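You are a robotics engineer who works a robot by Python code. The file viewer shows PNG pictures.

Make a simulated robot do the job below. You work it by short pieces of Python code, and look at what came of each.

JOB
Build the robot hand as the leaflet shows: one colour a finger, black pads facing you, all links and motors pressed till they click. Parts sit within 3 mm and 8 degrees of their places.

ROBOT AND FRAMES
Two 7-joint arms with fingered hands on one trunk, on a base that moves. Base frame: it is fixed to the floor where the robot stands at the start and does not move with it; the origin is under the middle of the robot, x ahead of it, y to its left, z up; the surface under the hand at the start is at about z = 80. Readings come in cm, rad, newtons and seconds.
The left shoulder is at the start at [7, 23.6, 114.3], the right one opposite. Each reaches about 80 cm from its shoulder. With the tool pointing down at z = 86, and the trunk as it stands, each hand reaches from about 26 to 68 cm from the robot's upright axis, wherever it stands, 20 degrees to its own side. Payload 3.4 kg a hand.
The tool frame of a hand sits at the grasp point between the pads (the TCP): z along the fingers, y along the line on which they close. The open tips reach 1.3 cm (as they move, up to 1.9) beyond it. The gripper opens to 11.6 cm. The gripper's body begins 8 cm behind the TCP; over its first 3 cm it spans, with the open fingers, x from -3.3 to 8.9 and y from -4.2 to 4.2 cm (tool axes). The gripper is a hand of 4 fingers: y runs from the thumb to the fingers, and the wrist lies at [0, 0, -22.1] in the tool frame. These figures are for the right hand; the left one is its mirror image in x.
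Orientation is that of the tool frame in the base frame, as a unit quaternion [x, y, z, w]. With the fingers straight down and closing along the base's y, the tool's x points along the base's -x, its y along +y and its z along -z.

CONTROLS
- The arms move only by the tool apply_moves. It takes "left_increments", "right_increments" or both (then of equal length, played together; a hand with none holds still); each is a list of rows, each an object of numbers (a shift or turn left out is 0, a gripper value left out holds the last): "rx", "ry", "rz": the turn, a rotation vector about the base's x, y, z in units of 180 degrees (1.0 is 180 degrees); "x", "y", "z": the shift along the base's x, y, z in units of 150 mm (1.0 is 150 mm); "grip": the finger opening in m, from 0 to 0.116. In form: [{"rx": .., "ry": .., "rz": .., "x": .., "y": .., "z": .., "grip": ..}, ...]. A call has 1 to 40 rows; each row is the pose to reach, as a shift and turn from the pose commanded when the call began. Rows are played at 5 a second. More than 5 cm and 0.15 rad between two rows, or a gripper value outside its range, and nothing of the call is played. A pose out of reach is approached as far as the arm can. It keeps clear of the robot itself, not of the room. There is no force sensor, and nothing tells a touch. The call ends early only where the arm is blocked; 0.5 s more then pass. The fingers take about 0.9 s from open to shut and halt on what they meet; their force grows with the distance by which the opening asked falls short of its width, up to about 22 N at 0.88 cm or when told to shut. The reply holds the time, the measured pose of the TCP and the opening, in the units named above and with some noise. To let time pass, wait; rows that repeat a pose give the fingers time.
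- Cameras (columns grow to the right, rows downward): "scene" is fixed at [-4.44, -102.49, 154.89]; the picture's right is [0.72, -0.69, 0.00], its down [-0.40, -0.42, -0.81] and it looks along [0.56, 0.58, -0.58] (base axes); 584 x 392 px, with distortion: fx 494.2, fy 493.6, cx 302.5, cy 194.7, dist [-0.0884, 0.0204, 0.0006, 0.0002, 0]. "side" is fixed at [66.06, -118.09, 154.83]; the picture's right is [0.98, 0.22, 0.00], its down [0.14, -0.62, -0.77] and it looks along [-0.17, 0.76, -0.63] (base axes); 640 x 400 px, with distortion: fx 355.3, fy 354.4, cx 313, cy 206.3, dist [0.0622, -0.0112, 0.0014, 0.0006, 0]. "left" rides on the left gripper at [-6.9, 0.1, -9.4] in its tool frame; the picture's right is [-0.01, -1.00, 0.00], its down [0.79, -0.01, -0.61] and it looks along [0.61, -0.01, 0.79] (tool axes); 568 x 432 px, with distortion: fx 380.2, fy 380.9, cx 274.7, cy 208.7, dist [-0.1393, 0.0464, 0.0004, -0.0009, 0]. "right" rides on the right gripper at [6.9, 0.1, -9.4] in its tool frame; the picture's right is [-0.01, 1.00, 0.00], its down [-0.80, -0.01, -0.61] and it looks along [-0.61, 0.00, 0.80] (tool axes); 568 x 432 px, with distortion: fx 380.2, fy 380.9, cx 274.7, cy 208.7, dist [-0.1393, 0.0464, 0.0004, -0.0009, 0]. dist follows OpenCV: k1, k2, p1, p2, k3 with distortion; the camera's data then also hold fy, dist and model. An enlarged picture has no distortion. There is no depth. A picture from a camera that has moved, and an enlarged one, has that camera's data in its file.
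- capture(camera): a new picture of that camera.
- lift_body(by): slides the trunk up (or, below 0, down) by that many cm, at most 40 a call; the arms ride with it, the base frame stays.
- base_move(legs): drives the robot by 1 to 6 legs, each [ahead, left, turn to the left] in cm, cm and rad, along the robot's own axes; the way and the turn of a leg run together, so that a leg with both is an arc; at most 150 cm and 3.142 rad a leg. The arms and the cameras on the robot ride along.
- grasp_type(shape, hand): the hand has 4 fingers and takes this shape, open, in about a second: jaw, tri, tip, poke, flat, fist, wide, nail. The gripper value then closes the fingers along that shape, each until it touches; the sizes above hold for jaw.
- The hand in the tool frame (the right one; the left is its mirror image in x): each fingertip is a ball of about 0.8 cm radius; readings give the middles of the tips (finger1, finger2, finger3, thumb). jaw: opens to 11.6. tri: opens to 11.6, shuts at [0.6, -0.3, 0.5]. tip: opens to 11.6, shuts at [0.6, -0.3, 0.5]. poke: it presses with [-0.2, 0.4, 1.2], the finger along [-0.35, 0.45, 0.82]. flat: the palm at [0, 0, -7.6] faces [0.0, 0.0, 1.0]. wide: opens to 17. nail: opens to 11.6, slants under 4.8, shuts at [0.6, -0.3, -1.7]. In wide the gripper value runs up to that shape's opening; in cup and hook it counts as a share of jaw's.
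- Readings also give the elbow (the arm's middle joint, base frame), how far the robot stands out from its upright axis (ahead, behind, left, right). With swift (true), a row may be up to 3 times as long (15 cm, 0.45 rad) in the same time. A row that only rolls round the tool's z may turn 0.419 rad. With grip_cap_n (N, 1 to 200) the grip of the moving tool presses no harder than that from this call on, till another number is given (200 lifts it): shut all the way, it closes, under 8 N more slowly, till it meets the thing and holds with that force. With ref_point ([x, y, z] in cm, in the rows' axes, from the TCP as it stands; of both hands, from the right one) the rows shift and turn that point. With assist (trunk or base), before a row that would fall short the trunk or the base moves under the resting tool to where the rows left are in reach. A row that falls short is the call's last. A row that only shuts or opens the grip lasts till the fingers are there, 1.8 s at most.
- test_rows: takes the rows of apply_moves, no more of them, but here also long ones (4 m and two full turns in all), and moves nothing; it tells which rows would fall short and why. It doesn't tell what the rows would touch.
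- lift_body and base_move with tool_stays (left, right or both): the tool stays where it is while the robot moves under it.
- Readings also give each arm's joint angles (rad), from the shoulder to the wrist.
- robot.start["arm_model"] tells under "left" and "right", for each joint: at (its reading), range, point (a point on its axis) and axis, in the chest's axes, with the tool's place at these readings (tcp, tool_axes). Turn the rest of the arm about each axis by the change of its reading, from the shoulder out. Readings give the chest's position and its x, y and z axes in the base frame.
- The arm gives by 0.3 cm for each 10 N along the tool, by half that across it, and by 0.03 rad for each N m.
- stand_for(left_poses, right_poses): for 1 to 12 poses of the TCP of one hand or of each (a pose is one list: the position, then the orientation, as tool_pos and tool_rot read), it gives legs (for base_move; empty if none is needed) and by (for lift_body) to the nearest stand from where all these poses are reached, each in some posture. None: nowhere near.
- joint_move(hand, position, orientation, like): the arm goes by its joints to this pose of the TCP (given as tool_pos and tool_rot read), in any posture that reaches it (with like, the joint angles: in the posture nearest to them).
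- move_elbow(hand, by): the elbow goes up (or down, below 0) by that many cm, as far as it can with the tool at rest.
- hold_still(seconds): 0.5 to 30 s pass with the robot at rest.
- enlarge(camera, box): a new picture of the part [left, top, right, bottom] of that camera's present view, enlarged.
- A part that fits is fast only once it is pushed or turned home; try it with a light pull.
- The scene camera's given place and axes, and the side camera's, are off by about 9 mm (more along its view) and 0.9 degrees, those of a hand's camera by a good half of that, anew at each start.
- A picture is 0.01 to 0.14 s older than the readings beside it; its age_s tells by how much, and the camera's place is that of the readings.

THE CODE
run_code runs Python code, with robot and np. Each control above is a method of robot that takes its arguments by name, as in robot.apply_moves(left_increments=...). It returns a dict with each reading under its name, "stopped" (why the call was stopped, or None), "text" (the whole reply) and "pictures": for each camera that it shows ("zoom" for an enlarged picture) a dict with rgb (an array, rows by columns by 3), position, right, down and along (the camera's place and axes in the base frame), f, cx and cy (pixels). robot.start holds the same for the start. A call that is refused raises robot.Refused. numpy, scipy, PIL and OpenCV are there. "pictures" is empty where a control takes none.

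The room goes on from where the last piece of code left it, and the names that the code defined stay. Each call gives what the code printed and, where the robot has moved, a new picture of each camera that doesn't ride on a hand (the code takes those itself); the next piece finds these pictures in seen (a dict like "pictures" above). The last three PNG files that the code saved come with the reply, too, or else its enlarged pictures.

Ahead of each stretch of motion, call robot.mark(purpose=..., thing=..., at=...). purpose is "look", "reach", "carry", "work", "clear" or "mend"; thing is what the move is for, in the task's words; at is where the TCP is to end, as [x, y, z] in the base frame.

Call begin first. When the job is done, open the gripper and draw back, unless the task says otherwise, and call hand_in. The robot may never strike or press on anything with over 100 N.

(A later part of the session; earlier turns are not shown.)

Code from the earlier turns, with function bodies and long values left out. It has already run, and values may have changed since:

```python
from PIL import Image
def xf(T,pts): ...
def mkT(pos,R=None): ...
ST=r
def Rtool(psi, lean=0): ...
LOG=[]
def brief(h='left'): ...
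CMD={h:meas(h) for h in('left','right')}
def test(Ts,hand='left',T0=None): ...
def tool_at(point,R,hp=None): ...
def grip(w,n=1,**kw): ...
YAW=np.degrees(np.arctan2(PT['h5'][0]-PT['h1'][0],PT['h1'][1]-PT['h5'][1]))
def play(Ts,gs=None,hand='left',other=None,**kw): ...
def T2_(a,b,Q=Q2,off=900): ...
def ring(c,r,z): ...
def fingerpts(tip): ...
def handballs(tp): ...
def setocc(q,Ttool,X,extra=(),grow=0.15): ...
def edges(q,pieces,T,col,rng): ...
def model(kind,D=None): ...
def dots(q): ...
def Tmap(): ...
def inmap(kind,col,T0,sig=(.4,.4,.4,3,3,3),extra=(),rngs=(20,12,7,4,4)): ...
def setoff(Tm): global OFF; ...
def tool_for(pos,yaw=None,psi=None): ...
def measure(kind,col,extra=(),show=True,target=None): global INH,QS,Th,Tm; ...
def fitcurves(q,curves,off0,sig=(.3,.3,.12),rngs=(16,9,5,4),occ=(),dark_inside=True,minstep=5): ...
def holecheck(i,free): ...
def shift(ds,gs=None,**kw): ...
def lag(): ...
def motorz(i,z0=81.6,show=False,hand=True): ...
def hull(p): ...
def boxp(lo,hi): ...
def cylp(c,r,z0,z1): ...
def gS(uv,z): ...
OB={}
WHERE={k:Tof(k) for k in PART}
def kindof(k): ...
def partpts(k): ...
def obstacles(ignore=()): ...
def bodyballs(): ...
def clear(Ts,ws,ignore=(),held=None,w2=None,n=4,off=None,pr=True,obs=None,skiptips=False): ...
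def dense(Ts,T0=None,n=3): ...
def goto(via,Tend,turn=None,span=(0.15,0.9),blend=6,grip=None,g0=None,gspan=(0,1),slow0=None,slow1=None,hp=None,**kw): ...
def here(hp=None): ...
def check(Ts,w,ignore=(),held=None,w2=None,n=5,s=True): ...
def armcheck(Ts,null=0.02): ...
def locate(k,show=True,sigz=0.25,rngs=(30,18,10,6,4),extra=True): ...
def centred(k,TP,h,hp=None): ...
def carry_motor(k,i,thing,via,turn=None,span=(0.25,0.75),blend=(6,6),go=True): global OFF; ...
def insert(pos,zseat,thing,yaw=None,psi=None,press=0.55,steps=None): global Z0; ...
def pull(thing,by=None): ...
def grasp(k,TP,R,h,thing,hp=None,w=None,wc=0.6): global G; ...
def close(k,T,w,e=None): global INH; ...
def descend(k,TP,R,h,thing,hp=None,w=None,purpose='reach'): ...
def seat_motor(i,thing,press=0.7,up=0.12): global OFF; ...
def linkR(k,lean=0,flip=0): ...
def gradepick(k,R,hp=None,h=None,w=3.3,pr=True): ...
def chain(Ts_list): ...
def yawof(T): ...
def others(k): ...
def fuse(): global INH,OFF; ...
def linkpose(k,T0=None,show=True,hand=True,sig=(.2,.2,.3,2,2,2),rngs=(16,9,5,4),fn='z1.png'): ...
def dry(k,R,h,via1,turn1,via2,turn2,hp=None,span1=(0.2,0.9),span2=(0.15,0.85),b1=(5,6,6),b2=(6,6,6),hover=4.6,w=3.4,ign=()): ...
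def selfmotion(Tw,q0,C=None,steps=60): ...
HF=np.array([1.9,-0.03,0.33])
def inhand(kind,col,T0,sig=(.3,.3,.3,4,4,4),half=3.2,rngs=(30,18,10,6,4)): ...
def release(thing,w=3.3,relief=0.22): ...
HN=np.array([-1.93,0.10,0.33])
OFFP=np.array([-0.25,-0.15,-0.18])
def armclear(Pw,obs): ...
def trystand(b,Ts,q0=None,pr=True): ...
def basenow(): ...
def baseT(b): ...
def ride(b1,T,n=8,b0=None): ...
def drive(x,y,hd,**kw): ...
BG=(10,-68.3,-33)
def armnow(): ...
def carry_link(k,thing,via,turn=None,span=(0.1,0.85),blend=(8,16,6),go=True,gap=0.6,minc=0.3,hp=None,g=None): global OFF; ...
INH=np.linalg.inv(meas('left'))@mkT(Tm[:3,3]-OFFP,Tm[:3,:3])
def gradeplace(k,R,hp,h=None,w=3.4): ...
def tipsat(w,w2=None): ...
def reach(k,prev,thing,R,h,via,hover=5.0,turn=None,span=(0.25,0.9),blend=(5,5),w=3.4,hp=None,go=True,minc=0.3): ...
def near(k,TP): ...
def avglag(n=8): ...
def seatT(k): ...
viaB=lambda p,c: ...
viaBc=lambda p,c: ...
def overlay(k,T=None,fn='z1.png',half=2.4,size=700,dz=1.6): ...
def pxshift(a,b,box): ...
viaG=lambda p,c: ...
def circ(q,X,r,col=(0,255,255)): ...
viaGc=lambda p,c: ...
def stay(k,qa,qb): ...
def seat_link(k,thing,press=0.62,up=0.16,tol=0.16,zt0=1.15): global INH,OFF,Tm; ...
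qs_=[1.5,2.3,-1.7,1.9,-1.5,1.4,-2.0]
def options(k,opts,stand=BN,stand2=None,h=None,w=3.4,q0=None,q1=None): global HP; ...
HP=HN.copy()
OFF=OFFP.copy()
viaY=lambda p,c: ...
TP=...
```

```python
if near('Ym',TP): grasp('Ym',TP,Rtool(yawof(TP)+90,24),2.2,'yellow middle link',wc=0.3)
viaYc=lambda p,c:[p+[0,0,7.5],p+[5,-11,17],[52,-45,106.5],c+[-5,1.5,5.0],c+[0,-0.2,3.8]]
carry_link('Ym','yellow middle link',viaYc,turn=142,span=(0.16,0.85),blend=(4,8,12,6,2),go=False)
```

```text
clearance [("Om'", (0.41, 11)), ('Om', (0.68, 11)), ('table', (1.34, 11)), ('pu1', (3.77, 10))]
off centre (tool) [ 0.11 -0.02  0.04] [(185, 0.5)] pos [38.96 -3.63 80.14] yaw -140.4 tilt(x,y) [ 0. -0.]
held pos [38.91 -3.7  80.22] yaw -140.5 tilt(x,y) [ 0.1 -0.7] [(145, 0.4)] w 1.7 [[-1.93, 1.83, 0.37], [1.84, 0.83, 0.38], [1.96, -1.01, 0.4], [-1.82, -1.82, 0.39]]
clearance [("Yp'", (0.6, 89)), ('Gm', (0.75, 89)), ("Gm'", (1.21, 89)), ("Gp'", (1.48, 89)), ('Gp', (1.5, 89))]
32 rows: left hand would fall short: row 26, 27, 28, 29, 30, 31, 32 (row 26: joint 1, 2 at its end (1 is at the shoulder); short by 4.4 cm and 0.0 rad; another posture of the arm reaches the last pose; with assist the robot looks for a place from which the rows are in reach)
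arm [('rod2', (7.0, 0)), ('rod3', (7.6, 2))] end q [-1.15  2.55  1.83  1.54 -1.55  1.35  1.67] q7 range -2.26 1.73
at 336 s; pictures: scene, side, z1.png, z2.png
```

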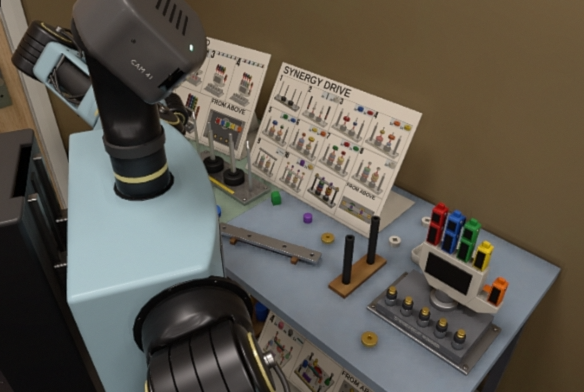

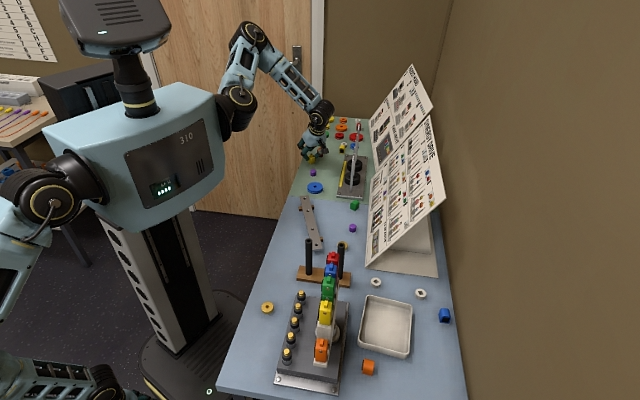

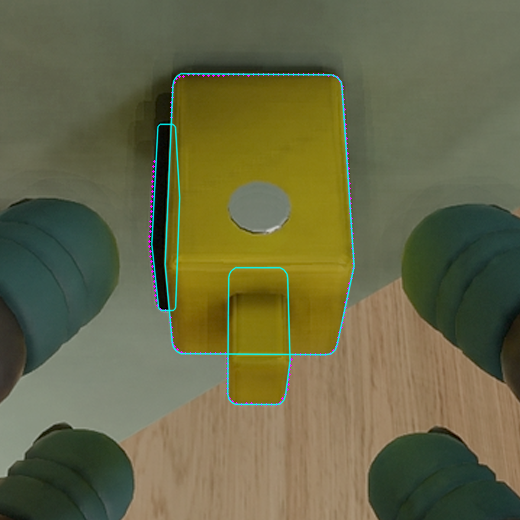

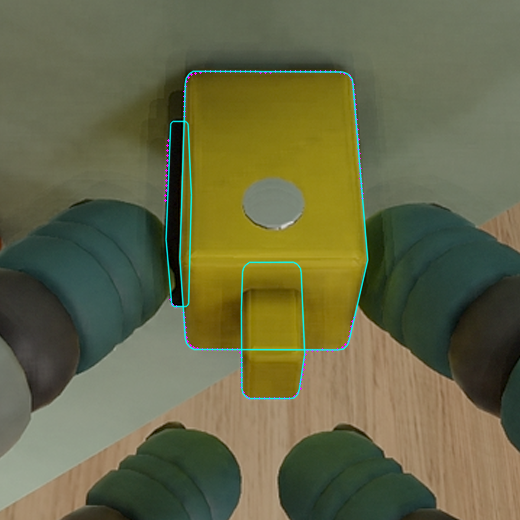

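```python
import io,contextlib
def quiet(f,*a,**k):
    b=io.StringIO()
    with contextlib.redirect_stdout(b): r=f(*a,**k)
    return r,b.getvalue()
S=seatT('Ym'); H=tool_for(S[:3,3]+[0,0,1.45],yaw=YAW); c=xf(H,HP); p=here()
V={'a':[p+[0,0,6],p+[8,-6,11],[52,-45,103],c+[-5,1.5,5.0],c+[0,-0.2,3.8]],
   'b':[p+[0,0,6],p+[4,-14,8],[48,-45,101],c+[-6,3,5.0],c+[0,-0.2,3.8]],
   'c':[p+[0,0,7],p+[8,-3,19],[56,-40,104],c+[-5,1.5,5.0],c+[0,-0.2,3.8]],
   'd':[p+[0,0,6],p+[3,-20,8],[45,-50,100],c+[-7,3,5.0],c+[0,-0.2,3.8]]}
for n_,v_ in V.items():
    for sp in((0.1,0.6),(0.16,0.85),(0.4,0.92)):
        Ts,gs=goto(v_,H,turn=142,span=sp,blend=[4,8,12,6,2],slow0=(1,0.9),slow1=(1.5,1.0))
        a=clear(dense(Ts)[6:],1.9,['Ym'],held=('Ym',INH),w2=0,n=3,pr=False); ok,txt=quiet(test,Ts); _,t2=quiet(armcheck,Ts)
        print(n_,sp,ok,txt[:110].strip(),a,t2.strip())
```

```text
a (0.1, 0.6) True 38 rows: every row is in reach [("Yp'", (0.6, 107)), ('Gm', (0.75, 107)), ("Gm'", (1.21, 107))] arm [('rod2', (7.0, 0)), ('rod3', (7.3, 2))] end q [-1.15  2.54  1.83  1.55 -1.56  1.35  1.67] q7 range -2.23 1.74
a (0.16, 0.85) True 35 rows: every row is in reach [("Yp'", (0.6, 98)), ('Gm', (0.75, 98)), ("Gm'", (1.21, 98))] arm [('rod2', (7.0, 0)), ('rod3', (7.3, 2))] end q [-1.15  2.54  1.83  1.55 -1.56  1.35  1.67] q7 range -2.23 1.74
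a (0.4, 0.92) False 38 rows: left hand would fall short: row 31, 32, 33, 34, 35, 36, 37, 38 (row 31: joint 1, 2 at its end (1 is a [("Yp'", (0.6, 107)), ('Gm', (0.75, 107)), ("Gm'", (1.21, 107))] arm [('rod2', (7.0, 0)), ('rod3', (7.3, 2))] end q [-1.09  2.57  1.53  1.5  -1.34  1.21  1.64] q7 range -2.23 1.73
b (0.1, 0.6) True 35 rows: every row is in reach [("Yp'", (0.6, 98)), ('Gm', (0.75, 98)), ("Gm'", (1.21, 98))] arm [('rod2', (7.0, 0)), ('rod3', (7.3, 2))] end q [-1.15  2.55  1.83  1.54 -1.56  1.35  1.67] q7 range -2.21 1.76
b (0.16, 0.85) True 31 rows: every row is in reach [("Yp'", (0.6, 86)), ('Gm', (0.75, 86)), ("Gm'", (1.21, 86))] arm [('rod3', (6.4, 15)), ('rod4', (6.4, 15))] end q [ 1.73  0.17 -1.46  1.17 -1.44  1.35  1.46] q7 range -2.21 1.72
b (0.4, 0.92) False 34 rows: left hand would fall short: row 27, 28, 29, 30, 31, 32, 33, 34 (row 27: joint 1, 2 at its end (1 is a [("Yp'", (0.6, 95)), ('Gm', (0.75, 95)), ("Gm'", (1.21, 95))] arm [('rod2', (7.0, 0)), ('rod3', (7.3, 2))] end q [ 1.85  0.17 -1.66  1.17 -1.24  1.24  1.43] q7 range -2.21 1.57
c (0.1, 0.6) False 36 rows: left hand would fall short: row 29, 30, 31, 32, 33, 34, 35, 36 (row 29: joint 1, 2 at its end (1 is a [("Yp'", (0.6, 101)), ('Gm', (0.75, 101)), ("Gm'", (1.21, 101))] arm [('rod2', (7.0, 0)), ('rod3', (7.5, 2))] end q [-1.15  2.54  1.83  1.55 -1.56  1.35  1.67] q7 range -2.29 1.73
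c (0.16, 0.85) False 32 rows: left hand would fall short: row 26, 27, 28, 29, 30, 31, 32 (row 26: joint 1, 2 at its end (1 is at th [("Yp'", (0.6, 89)), ('Gm', (0.75, 89)), ("Gm'", (1.21, 89))] arm [('rod2', (7.0, 0)), ('rod3', (7.6, 2))] end q [-1.15  2.54  1.83  1.55 -1.56  1.35  1.67] q7 range -2.31 1.72
c (0.4, 0.92) False 36 rows: left hand would fall short: row 29, 30, 31, 32, 33, 34, 35, 36 (row 29: joint 1, 2 at its end (1 is a [("Yp'", (0.6, 101)), ('Gm', (0.75, 101)), ("Gm'", (1.21, 101))] arm [('rod2', (7.0, 0)), ('rod3', (7.5, 2))] end q [-1.09  2.57  1.53  1.5  -1.34  1.21  1.64] q7 range -2.31 1.73
d (0.1, 0.6) False 35 rows: left hand would fall short: row 18, 19, 20, 21, 22, 23 (row 18: joint 4 at its end (1 is at the shoul [("Yp'", (0.6, 98)), ('Gm', (0.75, 98)), ("Gm'", (1.21, 98))] arm [('rod2', (7.0, 0)), ('rod3', (7.4, 2))] end q [-1.15  2.54  1.84  1.56 -1.56  1.34  1.67] q7 range -2.21 1.79
d (0.16, 0.85) True 31 rows: every row is in reach [("Yp'", (0.6, 86)), ('Gm', (0.75, 86)), ("Gm'", (1.21, 86))] arm [('rod3', (5.7, 16)), ('rod4', (5.7, 16))] end q [ 1.72  0.17 -1.45  1.17 -1.44  1.35  1.46] q7 range -2.21 1.76
d (0.4, 0.92) False 34 rows: left hand would fall short: row 7, 8, 9, 10, 11, 12, 13 (row 7: joint 4 at its end (1 is at the shoul [("Yp'", (0.6, 95)), ('Gm', (0.75, 95)), ("Gm'", (1.21, 95))] arm [('rod2', (7.0, 0)), ('rod3', (7.3, 2))] end q [ 1.84  0.17 -1.63  1.17 -1.27  1.25  1.43] q7 range -2.21 1.59
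at 336 s; pictures: scene, side
```

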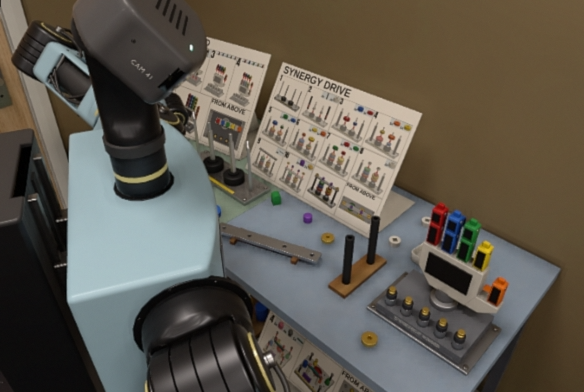

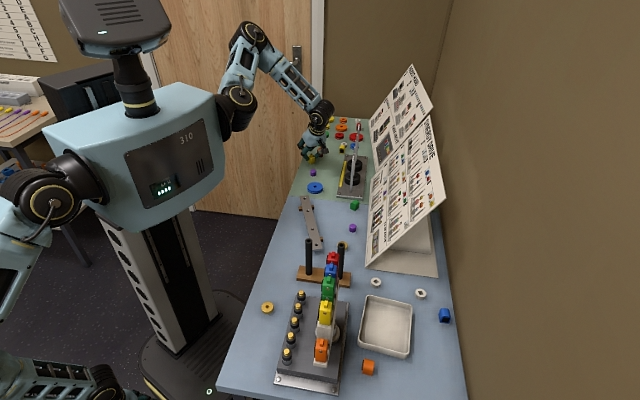

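```python
viaYc=lambda p,c:[p+[0,0,6],p+[4,-14,8],[48,-45,101],c+[-6,3,5.0],c+[0,-0.2,3.8]]
carry_link('Ym','yellow middle link',viaYc,turn=142,span=(0.16,0.85),blend=(4,8,12,6,2),g=0.0)
```

```text
clearance [("Yp'", (0.6, 86)), ('Gm', (0.75, 86)), ("Gm'", (1.21, 86)), ("Gp'", (1.48, 86)), ('Gp', (1.5, 86))]
31 rows: every row is in reach
arm [('rod3', (6.4, 15)), ('rod4', (6.4, 15))] end q [ 1.73  0.17 -1.46  1.17 -1.44  1.35  1.46] q7 range -2.21 1.72
t 343.4 left [ 59.33 -81.7  104.99] psi/lean/side [92.68 23.84  0.24] w 1.6 q [ 1.56  0.15 -1.19  1.2  -1.68  1.5   1.47] elbow [51.59, -44.69, 115.23] base [9.88, -54.17, -0.398] chest z 114.9
hand pos [ 59.4 -80.  101.8] yaw 3.7 tilt(x,y) [-1.5  0.7] [(100, 0.5)] | map pos [ 59.1  -80.21 101.57] yaw 3.2 tilt(x,y) [-1.4 -0.2] [(77, 0.2), (43, 1.0)] | OFF [-0.3  -0.23 -0.24] | in tool [-2.05 -0.1   0.39]
error to target [0.09 0.16 1.44]
at 343 s; pictures: scene, side, z1.png
```

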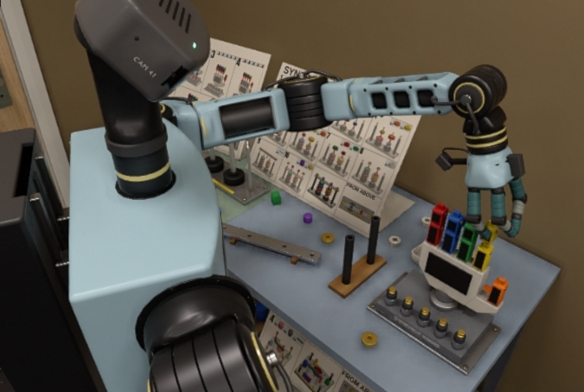

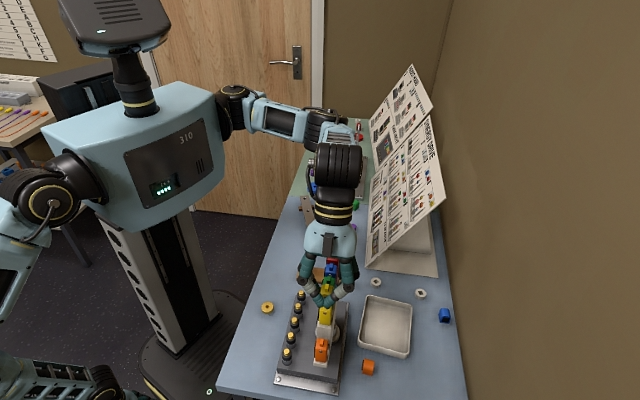

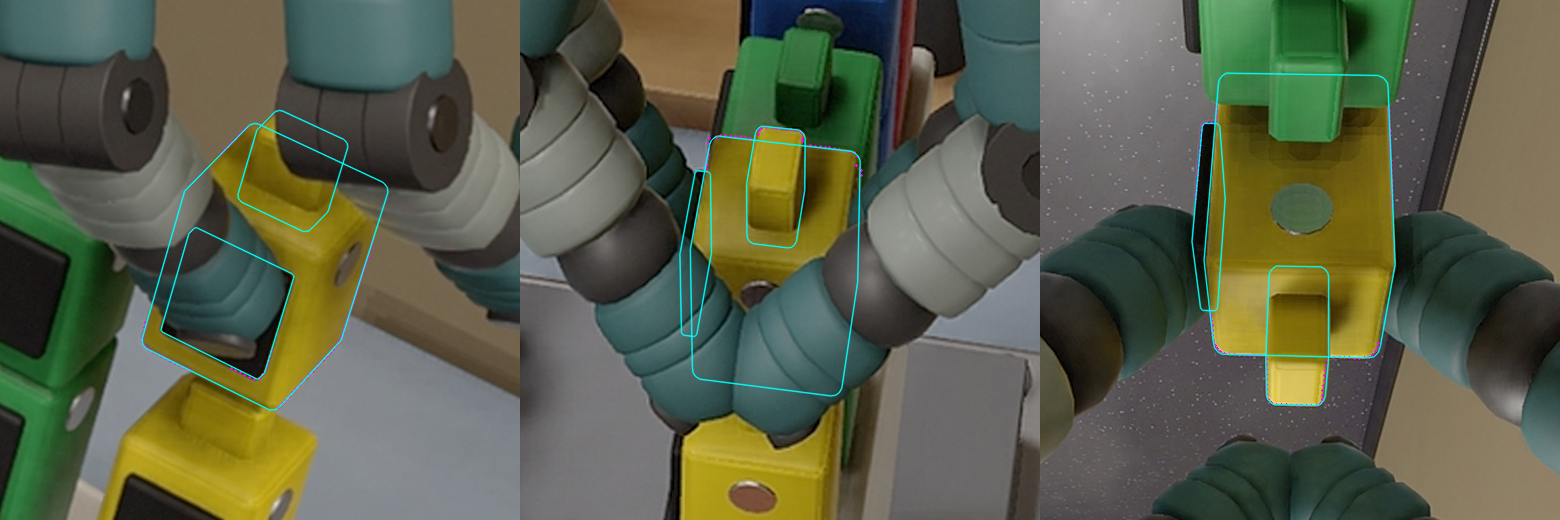

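```python
ok=seat_link('Ym','yellow middle link',tol=0.18); print(ok)
```

```text
pressed: lag [ 0.   -0.03  0.52] w 1.56
Ym from its seat: pos [0.02 0.   0.01] yaw -0.4 tilt(x,y) [-0.3 -0.1] [(63, 0.3), (52, 1.0)]
pulled: lag [-0.08 -0.06 -0.14] hand rose 0.12
Ym from its seat: pos [0.02 0.   0.01] yaw -0.2 tilt(x,y) [ 0.  -0.1] [(65, 0.4), (52, 0.9)]
moved under the pull (px, 146/cm) [(11, -14, 0.94), (2, 0, 0.991)]
False
at 346 s; pictures: scene, side, z1.png
```

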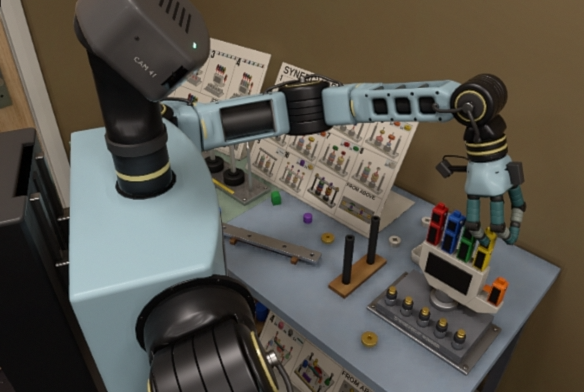

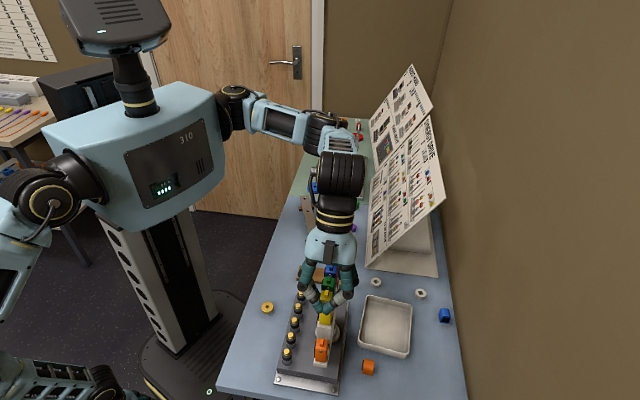

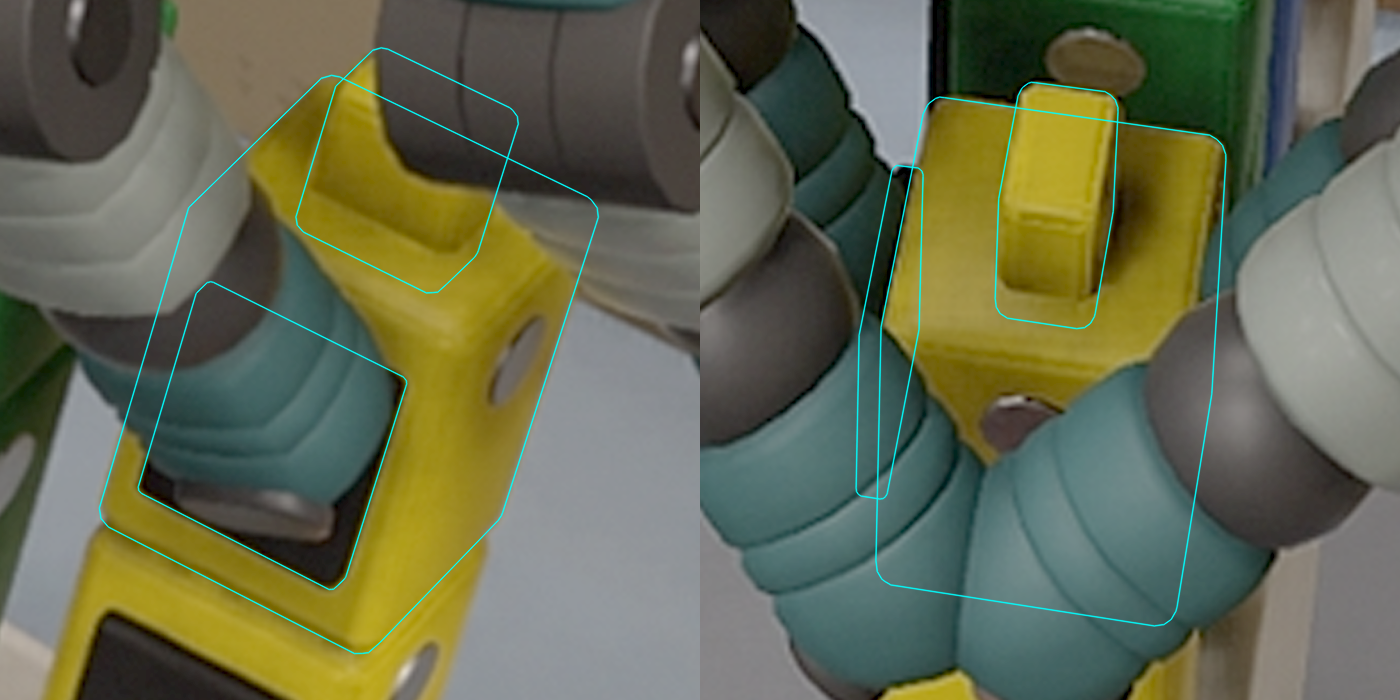

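```python
OFF=OFFP.copy()
print(OB['wall'])
W0={k:(None if v is None else v.copy()) for k,v in WHERE.items()}
WHERE['Om']=seatT('Om')
qq=[1.7,0.5,-1.4,1.2,-1.5,1.6,1.5]
BGs=[10,-68.3,-33,0]
options('Bt',[(HF,0,l_,92.5) for l_ in(-3,0,3,6,10)],stand=BGs,h=1.9,q0=qq,q1=qq)
WHERE.update(W0)
```

```text
[[  90.47 -134.44    0.  ]
 [  90.47 -134.44  200.  ]
 [  81.14   75.36    0.  ]
 [  81.14   75.36  200.  ]
 [ 110.45 -133.55    0.  ]
 [ 110.45 -133.55  200.  ]
 [ 101.12   76.25    0.  ]
 [ 101.12   76.25  200.  ]]
far 0 -3 psi -174 [('wall', (-1.44, 0)), ('table', (1.03, 0)), ('wall', (-1.44, 0))] | [("Rm'", (0.17, 0)), ("Bm'", (0.48, 0)), ('Bm', (1.11, 0)), ("Rm'", (1.22, 0))]
      (np.float64(0.0), 57.4, ('wall', -1.4), [55.0, -54.0, 110.0], [1.37, 0.62, -1.55, 0.47, -1.54, 1.44, 2.1])
      (np.float64(0.0), 39.0, ("Rm'", 13.9), [54.0, -44.0, 120.0], [1.88, 0.96, -1.53, 1.87, -1.32, 1.85, 1.55])
far 0 0 psi -174 [('wall', (-0.27, 0)), ('table', (1.03, 0)), ('wall', (-0.27, 0))] | [("Rm'", (-0.03, 0)), ("Bm'", (0.48, 0)), ('Bm', (1.1, 0)), ('Rm', (1.1, 0))]
      (np.float64(0.0), 56.3, ('wall', -0.3), [55.0, -51.0, 110.0], [1.37, 0.72, -1.55, 0.68, -1.58, 1.38, 2.21])
      (np.float64(0.0), 38.4, ("Rm'", 13.9), [54.0, -43.0, 119.0], [1.85, 1.0, -1.5, 1.9, -1.32, 1.81, 1.55])
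far 0 3 psi -174 [('wall', (0.46, 0)), ('table', (0.83, 0)), ('wall', (0.46, 0))] | [("Rm'", (-0.23, 0)), ("Bm'", (0.48, 0)), ('Rm', (0.91, 0)), ('Bm', (1.11, 0))]
      (np.float64(0.0), 55.3, ('wall', 0.9), [55.0, -49.0, 110.0], [1.36, 0.78, -1.56, 0.81, -1.62, 1.34, 2.29])
      (np.float64(0.0), 37.7, ("Rm'", 13.6), [54.0, -42.0, 119.0], [1.82, 1.05, -1.46, 1.93, -1.33, 1.78, 1.54])
far 0 6 psi -174 [('table', (0.63, 0)), ('w2', (0.76, 0)), ('table', (0.63, 0))] | [("Rm'", (-0.42, 0)), ("Bm'", (0.48, 0)), ('Rm', (0.71, 0)), ('Bm', (1.11, 0))]
      (np.float64(0.0), 54.2, ('wall', 2.1), [55.0, -48.0, 110.0], [1.36, 0.83, -1.56, 0.92, -1.67, 1.3, 2.36])
      (np.float64(0.0), 37.0, ("Rm'", 13.9), [53.0, -41.0, 118.0], [1.79, 1.09, -1.42, 1.96, -1.34, 1.74, 1.53])
far 0 10 psi -174 [('table', (0.37, 0)), ('w2', (0.75, 0)), ('table', (0.37, 0))] | [("Rm'", (-0.48, 0)), ('Rm', (0.24, 0)), ('Rm', (0.52, 0)), ('Bm', (1.11, 0))]
      (np.float64(0.0), 52.9, ('leaf2', 3.2), [55.0, -47.0, 110.0], [1.35, 0.89, -1.56, 1.05, -1.75, 1.25, 2.45])
      (np.float64(0.0), 36.1, ("Rm'", 13.5), [53.0, -40.0, 117.0], [1.75, 1.14, -1.38, 2.0, -1.34, 1.68, 1.52])
at 346 s; pictures: none, as the robot has not moved
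```

```python
HP=HN.copy()
Gom=gradepick('Om',linkR('Om',4),HN,2.2,3.4); Pom=gradeplace('Om',Rtool(92.5,4),HN,2.2); print(Gom[1],Pom[1])
WHERE['Om']=seatT('Om')
res={}
for ln in(0,12,22):
    Got=gradepick('Ot',linkR('Ot',ln),HN,1.9,3.4); Pot=gradeplace('Ot',Rtool(92.5,ln),HN,1.9); print(ln,Got[1],Pot[1]); res[ln]=(Got[0],Pot[0])
HP=HF.copy(); HB=np.array([2.3,-0.03,0.33])
Gbt=gradepick('Bt',linkR('Bt',3.5,0),HB,2.0,3.4); Pbt=gradeplace('Bt',Rtool(92.5,3.5),HB,2.0); print(Gbt[1],Pbt[1]); HP=HN.copy()
for st in([10,-63,-28,0],[10,-68.3,-33,0],[10,-68.3,-33,8],[10,-75,-33,8]):
    print(st)
    for n_,T_,q_ in(('Om pick',Gom[0],[1.5,2.3,-1.7,1.5,-1.5,1.4,0]),('Om place',Pom[0],qq),('Ot0',res[0][0],qq),('Ot12',res[12][0],qq),('Ot22',res[22][0],qq),('Ot22 place',res[22][1],qq),('Bt',Gbt[0],qq),('Bt place',Pbt[0],qq)):
        print('   ',n_,trystand(st,[T_],q0=q_,pr=False)[0])
WHERE.update(W0)
```

```text
[('table', (1.33, 0)), ('Yt', (3.62, 0)), ('table', (1.33, 0))] [("Op'", (0.59, 0)), ('Op', (1.19, 0)), ("Op'", (1.34, 0)), ('Op', (1.39, 0))]
0 [('plate', (0.95, 0)), ('table', (1.03, 0)), ('table', (1.03, 0))] [("Om'", (0.59, 0)), ('Om', (0.89, 0)), ('Om', (1.09, 0)), ("Om'", (1.34, 0))]
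12 [('table', (1.03, 0)), ('plate', (1.06, 0)), ('table', (1.03, 0))] [("Om'", (0.59, 0)), ('Om', (0.89, 0)), ('Om', (1.09, 0)), ("Om'", (1.34, 0))]
22 [('table', (1.04, 0)), ('plate', (1.1, 0)), ('table', (1.04, 0))] [("Om'", (0.59, 0)), ('Om', (0.9, 0)), ('Om', (1.1, 0)), ("Om'", (1.34, 0))]
[('table', (0.87, 0)), ('wall', (0.94, 0)), ('table', (0.87, 0))] [("Rm'", (-0.18, 0)), ("Bm'", (0.48, 0)), ('Rm', (0.95, 0)), ('Bm', (1.18, 0))]
[10, -63, -28, 0]
    Om pick (np.float64(0.0), 50.3, ('rod1', 8.4), [21.0, -19.0, 114.0], [1.53, 2.39, -1.9, 1.24, -1.36, 1.28, -0.58])
    Om place (np.float64(0.0), 51.1, ("Rm'", 7.3), [53.0, -55.0, 117.0], [1.67, 0.23, -1.56, 1.18, -1.49, 1.56, 1.49])
    Ot0 (np.float64(0.0), 55.9, ("Rm'", -1.5), [52.0, -57.0, 110.0], [1.4, 0.16, -1.61, 0.74, -1.63, 1.4, 1.03])
    Ot12 (np.float64(0.0), 53.1, ('Rm', -0.9), [53.0, -51.0, 109.0], [1.36, 0.38, -1.54, 1.03, -1.62, 1.25, 1.07])
    Ot22 (np.float64(0.0), 51.2, ('Rm', 0.7), [54.0, -47.0, 108.0], [1.29, 0.52, -1.47, 1.18, -1.59, 1.11, 1.04])
    Ot22 place (np.float64(0.0), 46.0, ("Rm'", 9.4), [54.0, -48.0, 116.0], [1.61, 0.5, -1.43, 1.51, -1.53, 1.35, 1.55])
    Bt (np.float64(0.02), 57.9, ('wall', 1.5), [53.0, -53.0, 110.0], [1.39, 0.3, -1.54, 0.28, -1.63, 1.34, 2.15])
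    Bt place (np.float64(0.0), 42.2, ("Rm'", 14.5), [53.0, -41.0, 120.0], [1.83, 0.74, -1.5, 1.71, -1.34, 1.72, 1.54])
[10, -68.3, -33, 0]
    Om pick (np.float64(0.0), 56.4, ('rod1', 8.4), [28.0, -25.0, 111.0], [1.72, 2.27, -1.92, 0.66, -1.4, 1.4, -0.9])
    Om place (np.float64(0.0), 45.0, ("Rm'", 7.2), [56.0, -55.0, 117.0], [1.66, 0.59, -1.55, 1.56, -1.49, 1.57, 1.59])
    Ot0 (np.float64(0.0), 50.5, ("Rm'", -0.8), [55.0, -55.0, 110.0], [1.39, 0.59, -1.61, 1.23, -1.67, 1.39, 1.18])
    Ot12 (np.float64(0.0), 48.1, ('Rm', -0.2), [55.0, -50.0, 109.0], [1.33, 0.76, -1.53, 1.39, -1.64, 1.23, 1.15])
    Ot22 (np.float64(0.0), 46.6, ('Rm', 1.0), [55.0, -47.0, 109.0], [1.25, 0.87, -1.46, 1.48, -1.58, 1.08, 1.08])
    Ot22 place (np.float64(0.0), 40.3, ("Rm'", 9.1), [56.0, -48.0, 115.0], [1.59, 0.84, -1.4, 1.81, -1.52, 1.37, 1.6])
    Bt (np.float64(0.0), 54.7, ('wall', 1.5), [55.0, -49.0, 110.0], [1.36, 0.81, -1.56, 0.88, -1.63, 1.33, 2.32])
    Bt place (np.float64(0.0), 37.4, ("Rm'", 14.2), [53.0, -42.0, 119.0], [1.81, 1.07, -1.45, 1.94, -1.33, 1.78, 1.54])
[10, -68.3, -33, 8]
    Om pick (np.float64(0.39), 58.0, ('rod1', 8.4), [34.0, -27.0, 114.0], [2.19, 2.12, -2.13, 0.22, -1.6, 1.32, -1.11])
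    Om place (np.float64(0.0), 44.9, ("Ym'", 10.2), [56.0, -55.0, 121.0], [1.51, 0.6, -1.59, 1.57, -1.62, 1.45, 1.59])
    Ot0 (np.float64(0.0), 52.7, ("Bm'", -0.1), [54.0, -57.0, 114.0], [1.25, 0.5, -1.63, 1.06, -1.72, 1.25, 1.12])
    Ot12 (np.float64(0.0), 50.4, ("Rm'", 0.2), [55.0, -52.0, 114.0], [1.19, 0.67, -1.56, 1.23, -1.68, 1.08, 1.08])
    Ot22 (np.float64(0.0), 49.1, ('Rm', 0.8), [54.0, -48.0, 113.0], [1.12, 0.79, -1.5, 1.32, -1.61, 0.93, 0.99])
    Ot22 place (np.float64(0.0), 39.8, ("Rm'", 11.7), [55.0, -48.0, 120.0], [1.44, 0.85, -1.46, 1.83, -1.66, 1.22, 1.59])
    Bt (np.float64(0.0), 56.7, ('wall', 1.5), [55.0, -52.0, 114.0], [1.22, 0.66, -1.55, 0.62, -1.61, 1.18, 2.21])
    Bt place (np.float64(0.0), 35.4, ("Rm'", 16.6), [53.0, -41.0, 124.0], [1.63, 1.12, -1.48, 2.03, -1.48, 1.62, 1.54])
[10, -75, -33, 8]
    Om pick (np.float64(9.5), 57.9, ('rod2', 10.6), [35.0, -33.0, 116.0], [2.0, 2.03, -2.43, 0.09, -1.06, 1.34, -1.18])
    Om place (np.float64(0.0), 40.3, ("Ym'", 10.2), [55.0, -55.0, 121.0], [1.49, 0.84, -1.57, 1.81, -1.64, 1.45, 1.59])
    Ot0 (np.float64(0.0), 49.3, ("Bm'", 0.0), [55.0, -57.0, 115.0], [1.23, 0.75, -1.63, 1.31, -1.74, 1.23, 1.14])
    Ot12 (np.float64(0.0), 47.5, ("Rm'", 0.0), [54.0, -52.0, 115.0], [1.16, 0.9, -1.55, 1.42, -1.68, 1.05, 1.05])
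    Ot22 (np.float64(0.0), 46.6, ('Rm', 0.5), [53.0, -50.0, 115.0], [1.08, 1.0, -1.5, 1.47, -1.56, 0.9, 0.92])
    Ot22 place (np.float64(0.0), 35.9, ("Ym'", 11.8), [53.0, -48.0, 120.0], [1.4, 1.1, -1.43, 2.01, -1.63, 1.21, 1.52])
    Bt (np.float64(0.0), 55.7, ('wall', 1.5), [54.0, -54.0, 115.0], [1.19, 0.85, -1.56, 0.76, -1.58, 1.15, 2.16])
    Bt place (np.float64(0.0), 32.5, ("Rm'", 16.2), [50.0, -42.0, 123.0], [1.59, 1.37, -1.43, 2.15, -1.47, 1.64, 1.41])
at 346 s; pictures: none, as the robot has not moved
```

```python
HP=HN.copy(); OFF=OFFP.copy()
viaO=lambda p,c:[p+[0,0,4.8],[52,-45,105.5],c+[4,-11,13],c+[0.3,-0.3,3]]
R_=linkR('Om',4); X=xf(WHERE['Om'],np.array([0,0,2.2]))-OFF; Hv=tool_at(X+[0,0,5],R_); G=tool_at(X,R_)
Ts,gs=goto(viaO(here(),X+[0,0,5]),Hv,span=(0.2,0.85),blend=[3.5,14,10,3],slow0=(1,1))
test(Ts+[G]+[mkT(G[:3,3]+d_,G[:3,:3]) for d_ in ([0,0,4],[0.5,-1,8],[1,-3,12],[2,-5,16])])
reach('Om',('Ym','yellow middle link'),'orange middle link',R_,2.2,viaO,span=(0.2,0.85),blend=(3.5,14,10,3),go=False)
```

```text
30 rows: every row is in reach
clearance [('Gm', (0.97, 4)), ("Gm'", (1.11, 7)), ("Yp'", (1.3, 0)), ("Gp'", (1.59, 0)), ("Rm'", (1.65, 16))]
clearance [('Ym', (0.52, 0))]
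25 rows: every row is in reach
arm [('rod1', (9.0, 24)), ('rod2', (10.1, 23))] end q [ 1.29  2.48 -1.72  1.78 -1.34  1.24 -0.24] q7 range -0.24 1.56
at 346 s; pictures: scene, side
```

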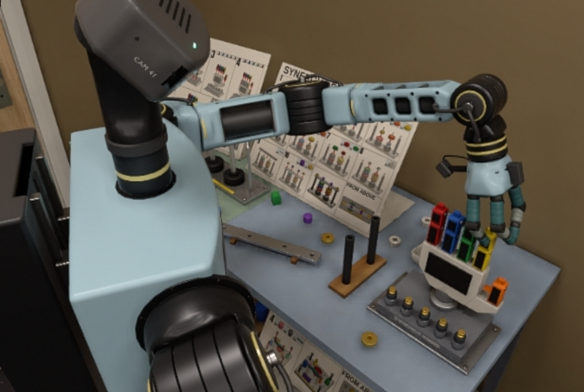

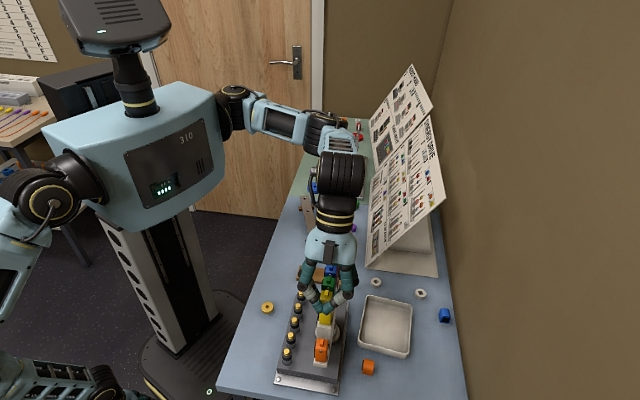

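```python
TP=reach('Om',('Ym','yellow middle link'),'orange middle link',linkR('Om',4),2.2,viaO,span=(0.2,0.85),blend=(3.5,14,10,3))
if TP is not None: T,d=linkpose('Ym',hand=False,fn='z2.png')
```

```text
clearance [('Gm', (0.97, 4)), ("Gm'", (1.11, 7)), ("Yp'", (1.3, 0)), ("Gp'", (1.59, 0)), ("Rm'", (1.65, 16))]
clearance [('Ym', (0.52, 0))]
25 rows: every row is in reach
arm [('rod1', (9.0, 24)), ('rod2', (10.1, 23))] end q [ 1.29  2.48 -1.72  1.78 -1.34  1.24 -0.24] q7 range -0.24 1.56
t 352.3 left [41.77  0.24 88.02] psi/lean/side [97.23  4.07 -0.23] w 3.31 q [ 1.53  2.51 -1.71  1.79 -1.5   1.41 -0.21] elbow [13.42, -10.75, 114.91] base [9.88, -54.17, -0.398] chest z 114.62
Om pos [41.28  2.16 80.36] yaw 7.6 tilt(x,y) [-0. -0.] [(165, 0.3)] OFF here [-0.2  -0.16 -0.36]
Ym from its seat: pos [0.01 0.01 0.01] yaw -0.4 tilt(x,y) [-0.3 -0.2] [(281, 0.5), (147, 0.7)]
at 352 s; pictures: scene, side, z1.png, z2.png
```

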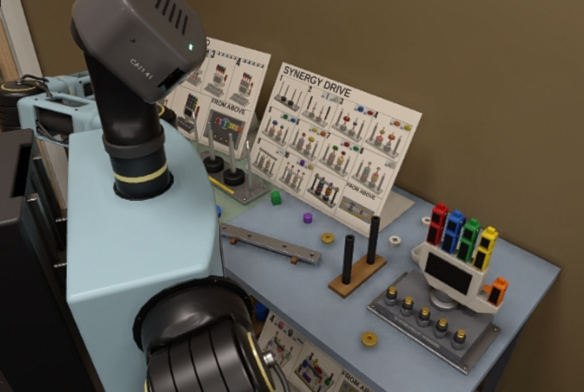

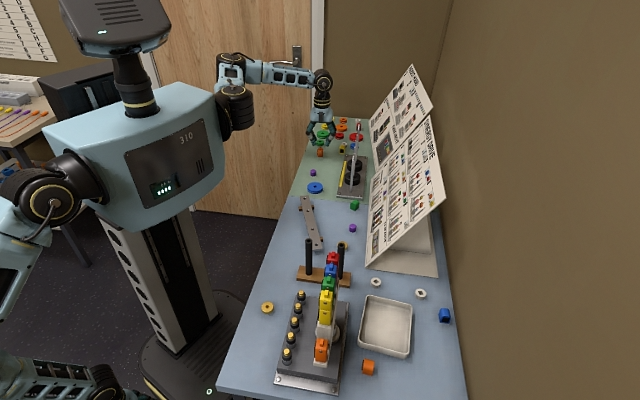

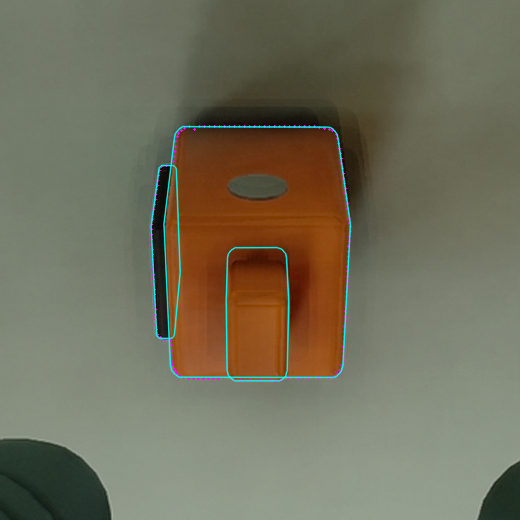

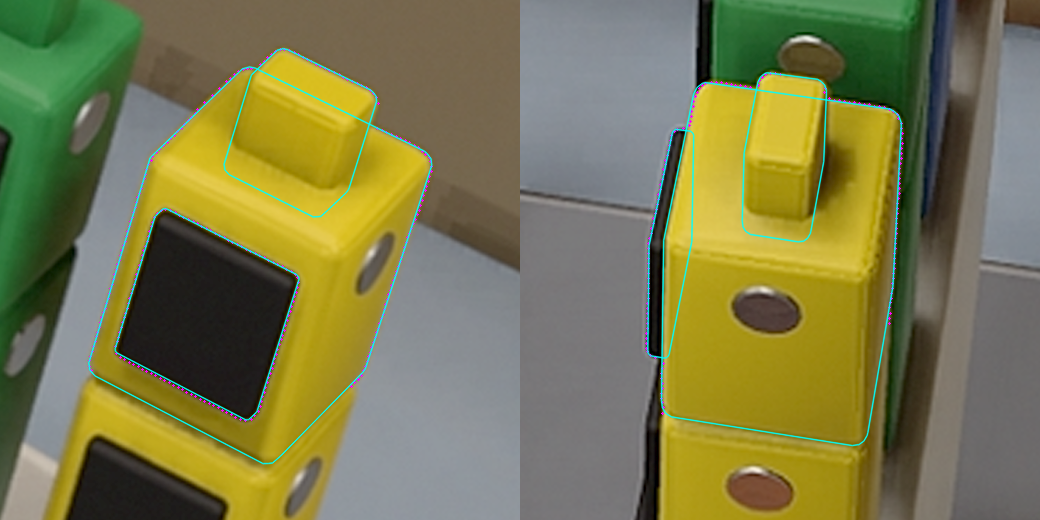

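```python
if near('Om',TP): grasp('Om',TP,Rtool(yawof(TP)+90,4),2.2,'orange middle link',wc=0.3)
p=here(); T1=tool_at(p+[3,-9,17],CMD['left'][:3,:3])
Ts,gs=goto([p+[0,0,8]],T1,blend=6,slow0=(1,0.9),grip=0.0)
check(Ts,1.9,['Om'],held=('Om',INH),w2=0)
print(BG); Rd=ride(list(BG),T1); clear(dense(Rd) if False else Rd,1.9,['Om'],held=('Om',INH),w2=0); print(Rd[-1][:3,3])
print(ST['stands out'],ST['right_tool_pos'],ST['right_elbow'])
```

```text
clearance [('table', (1.33, 11)), ('Yt', (3.62, 11)), ('dplate', (4.35, 10)), ('hub2', (6.29, 0))]
off centre (tool) [-0.03 -0.11  0.03] [(155, 0.4)] pos [41.27  2.08 80.23] yaw 7.8 tilt(x,y) [-0. -0.]
held pos [41.35  2.09 80.27] yaw 7.9 tilt(x,y) [0.9 0.4] [(124, 0.5)] w 1.66 [[-1.84, 1.65, 0.39], [1.93, 0.61, 0.19], [1.87, -0.72, 0.22], [-1.83, -1.87, 0.37]]
clearance [('table', (0.46, 0)), ('Yt', (4.02, 0)), ('dplate', (4.89, 0)), ('rod2', (5.93, 22)), ('gs', (6.25, 0))]
9 rows: every row is in reach
arm [('rod1', (8.2, 2)), ('rod2', (10.3, 2))] end q [ 1.21  2.55 -1.26  2.07 -1.19  1.51  0.08] q7 range -0.21 0.08
(10, -68.3, -33)
clearance [('rod4', (3.23, 5)), ('rod3', (4.46, 3)), ('rod2', (5.92, 1)), ('rod1', (8.54, 0))]
[ 52.15 -29.71 100.03]
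[26.3, 26.3, 71.9, 51.8] [9.78, -91.19, 48.08] [2.3, -100.57, 98.38]
at 355 s; pictures: scene, side, z1.png, z2.png
```

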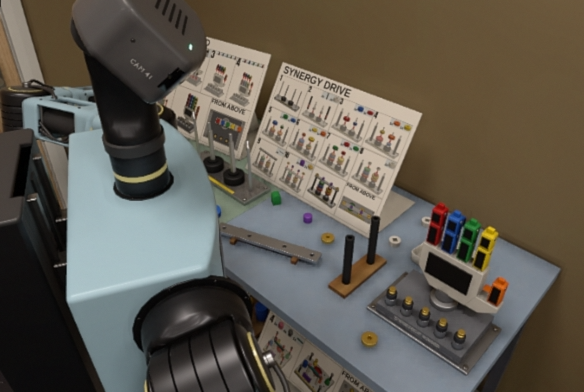

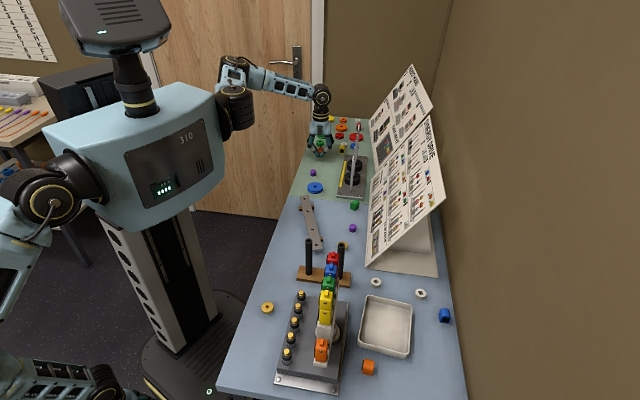

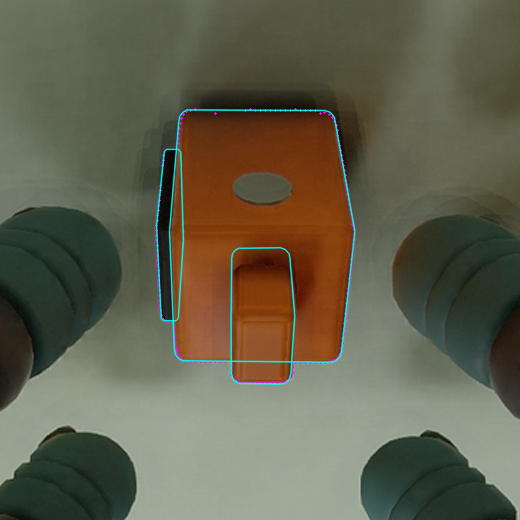

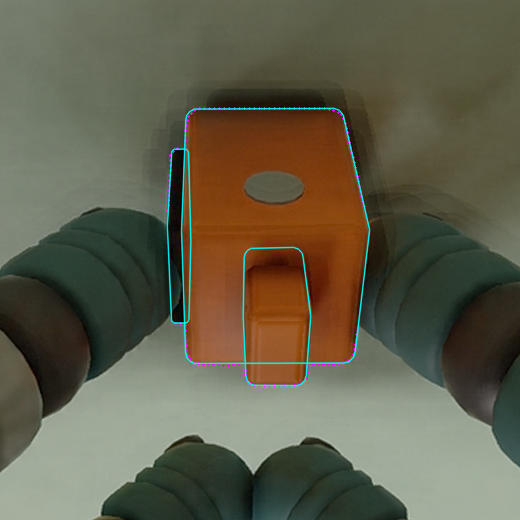

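```python
p=here(); T1=tool_at(np.array([49,-47,102.]),Rtool(102.7,4))
Ts,gs=goto([p+[0,0,7],p+[5,-16,13]],T1,blend=[5,10],slow0=(1,0.9),grip=0.0)
a=clear(dense(Ts)[4:],1.9,['Om'],held=('Om',INH),w2=0); ok=test(Ts); armcheck(Ts)
Rd=ride(list(BG),T1,n=14); b=clear(Rd,1.9,['Om'],held=('Om',INH),w2=0); print(Rd[-1][:3,3])
if ok and a[0][1][0]>1 and b[0][1][0]>2:
    S=seatT('Om'); at=tool_for(S[:3,3],yaw=YAW)[:3,3].round(1).tolist()
    robot.mark(purpose='carry',thing='orange middle link',at=at)
    if play(Ts,gs):
        WHERE['Om']=None; brief(); drive(*BG); brief()
        viaOc=lambda p,c:[c+[-7,1,4.5],c+[0,-0.3,3.2]]
        carry_link('Om','orange middle link',viaOc,span=(0.1,0.7),blend=(6,2.5),go=False)
```

```text
clearance [('table', (1.87, 0)), ('rod4', (3.98, 23)), ('rod3', (4.35, 18)), ('Yt', (4.64, 0))]
17 rows: every row is in reach
arm [('rod2', (8.0, 14)), ('rod3', (8.0, 14))] end q [ 1.31  1.1  -0.92  2.32 -1.38  1.89  1.84] q7 range -0.21 1.84
clearance [("Rm'", (3.12, 13)), ('Rm', (3.2, 13)), ("Rp'", (3.49, 13)), ("Bm'", (3.62, 12))]
[ 49.95 -70.06 102.46]
t 360.2 left [ 49.6  -48.87 102.25] psi/lean/side [102.75   4.06   0.13] w 0.01 q [ 1.38  1.14 -0.99  2.33 -1.36  1.85  1.83] elbow [47.47, -18.65, 113.76] base [9.88, -54.17, -0.398] chest z 114.71
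leg [  6.73 -12.45  -0.18]
[9.61, -68.65, -0.576] [10.24, -68.78, 114.77] 362.2
t 362.2 left [ 50.03 -70.09 102.38] psi/lean/side [92.51  4.13  0.01] w 0.01 q [ 1.38  1.13 -0.99  2.33 -1.36  1.85  1.83] elbow [53.38, -40.19, 113.68] base [9.61, -68.65, -0.576] chest z 114.77
clearance [("Op'", (0.58, 26)), ('Ym', (0.83, 12)), ("Ym'", (0.96, 11)), ('Op', (1.51, 26)), ("Yp'", (1.59, 12))]
11 rows: every row is in reach
arm [("Rm'", (8.9, 8)), ('Rm', (9.3, 10))] end q [ 1.77  0.6  -1.64  1.58 -1.41  1.54  1.6 ] q7 range 1.6 1.86
at 362 s; pictures: scene, side
```

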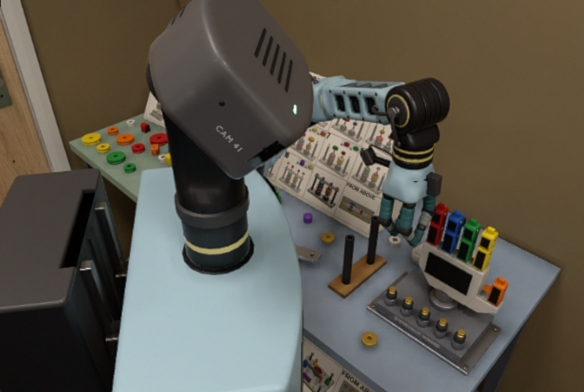

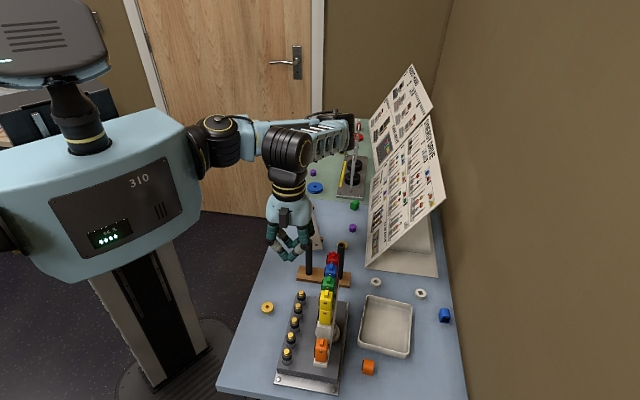

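```python
print(ST['left_fingertips'])
for l in LOG[-5:]: print(l['time_s'],l['left_width'],l['left_tool_pos'])
r1=robot.enlarge(camera='scene',box=[60,100,230,214])
r2=robot.enlarge(camera='side',box=[270,105,400,186])
r3=robot.capture(camera='left'); Image.fromarray(r3['pictures']['left']['rgb']).save('z3.png')
Image.fromarray(r1['pictures']['zoom']['rgb']).resize((1168,784),Image.LANCZOS).save('z1.png'); Image.fromarray(r2['pictures']['zoom']['rgb']).save('z2.png')
```

```text
[[-1.9, 0.36, 0.34], [1.94, 0.47, 0.52], [1.85, -0.44, 0.5], [-1.82, -0.44, 0.19]]
352.3 3.31 [41.77, 0.24, 88.02]
354.2 3.31 [41.43, 0.15, 82.92]
355.4 1.66 [41.43, 0.14, 82.91]
360.2 0.01 [49.6, -48.87, 102.25]
362.2 0.01 [50.03, -70.09, 102.38]
at 362 s; pictures: z3.png, z1.png, z2.png
```

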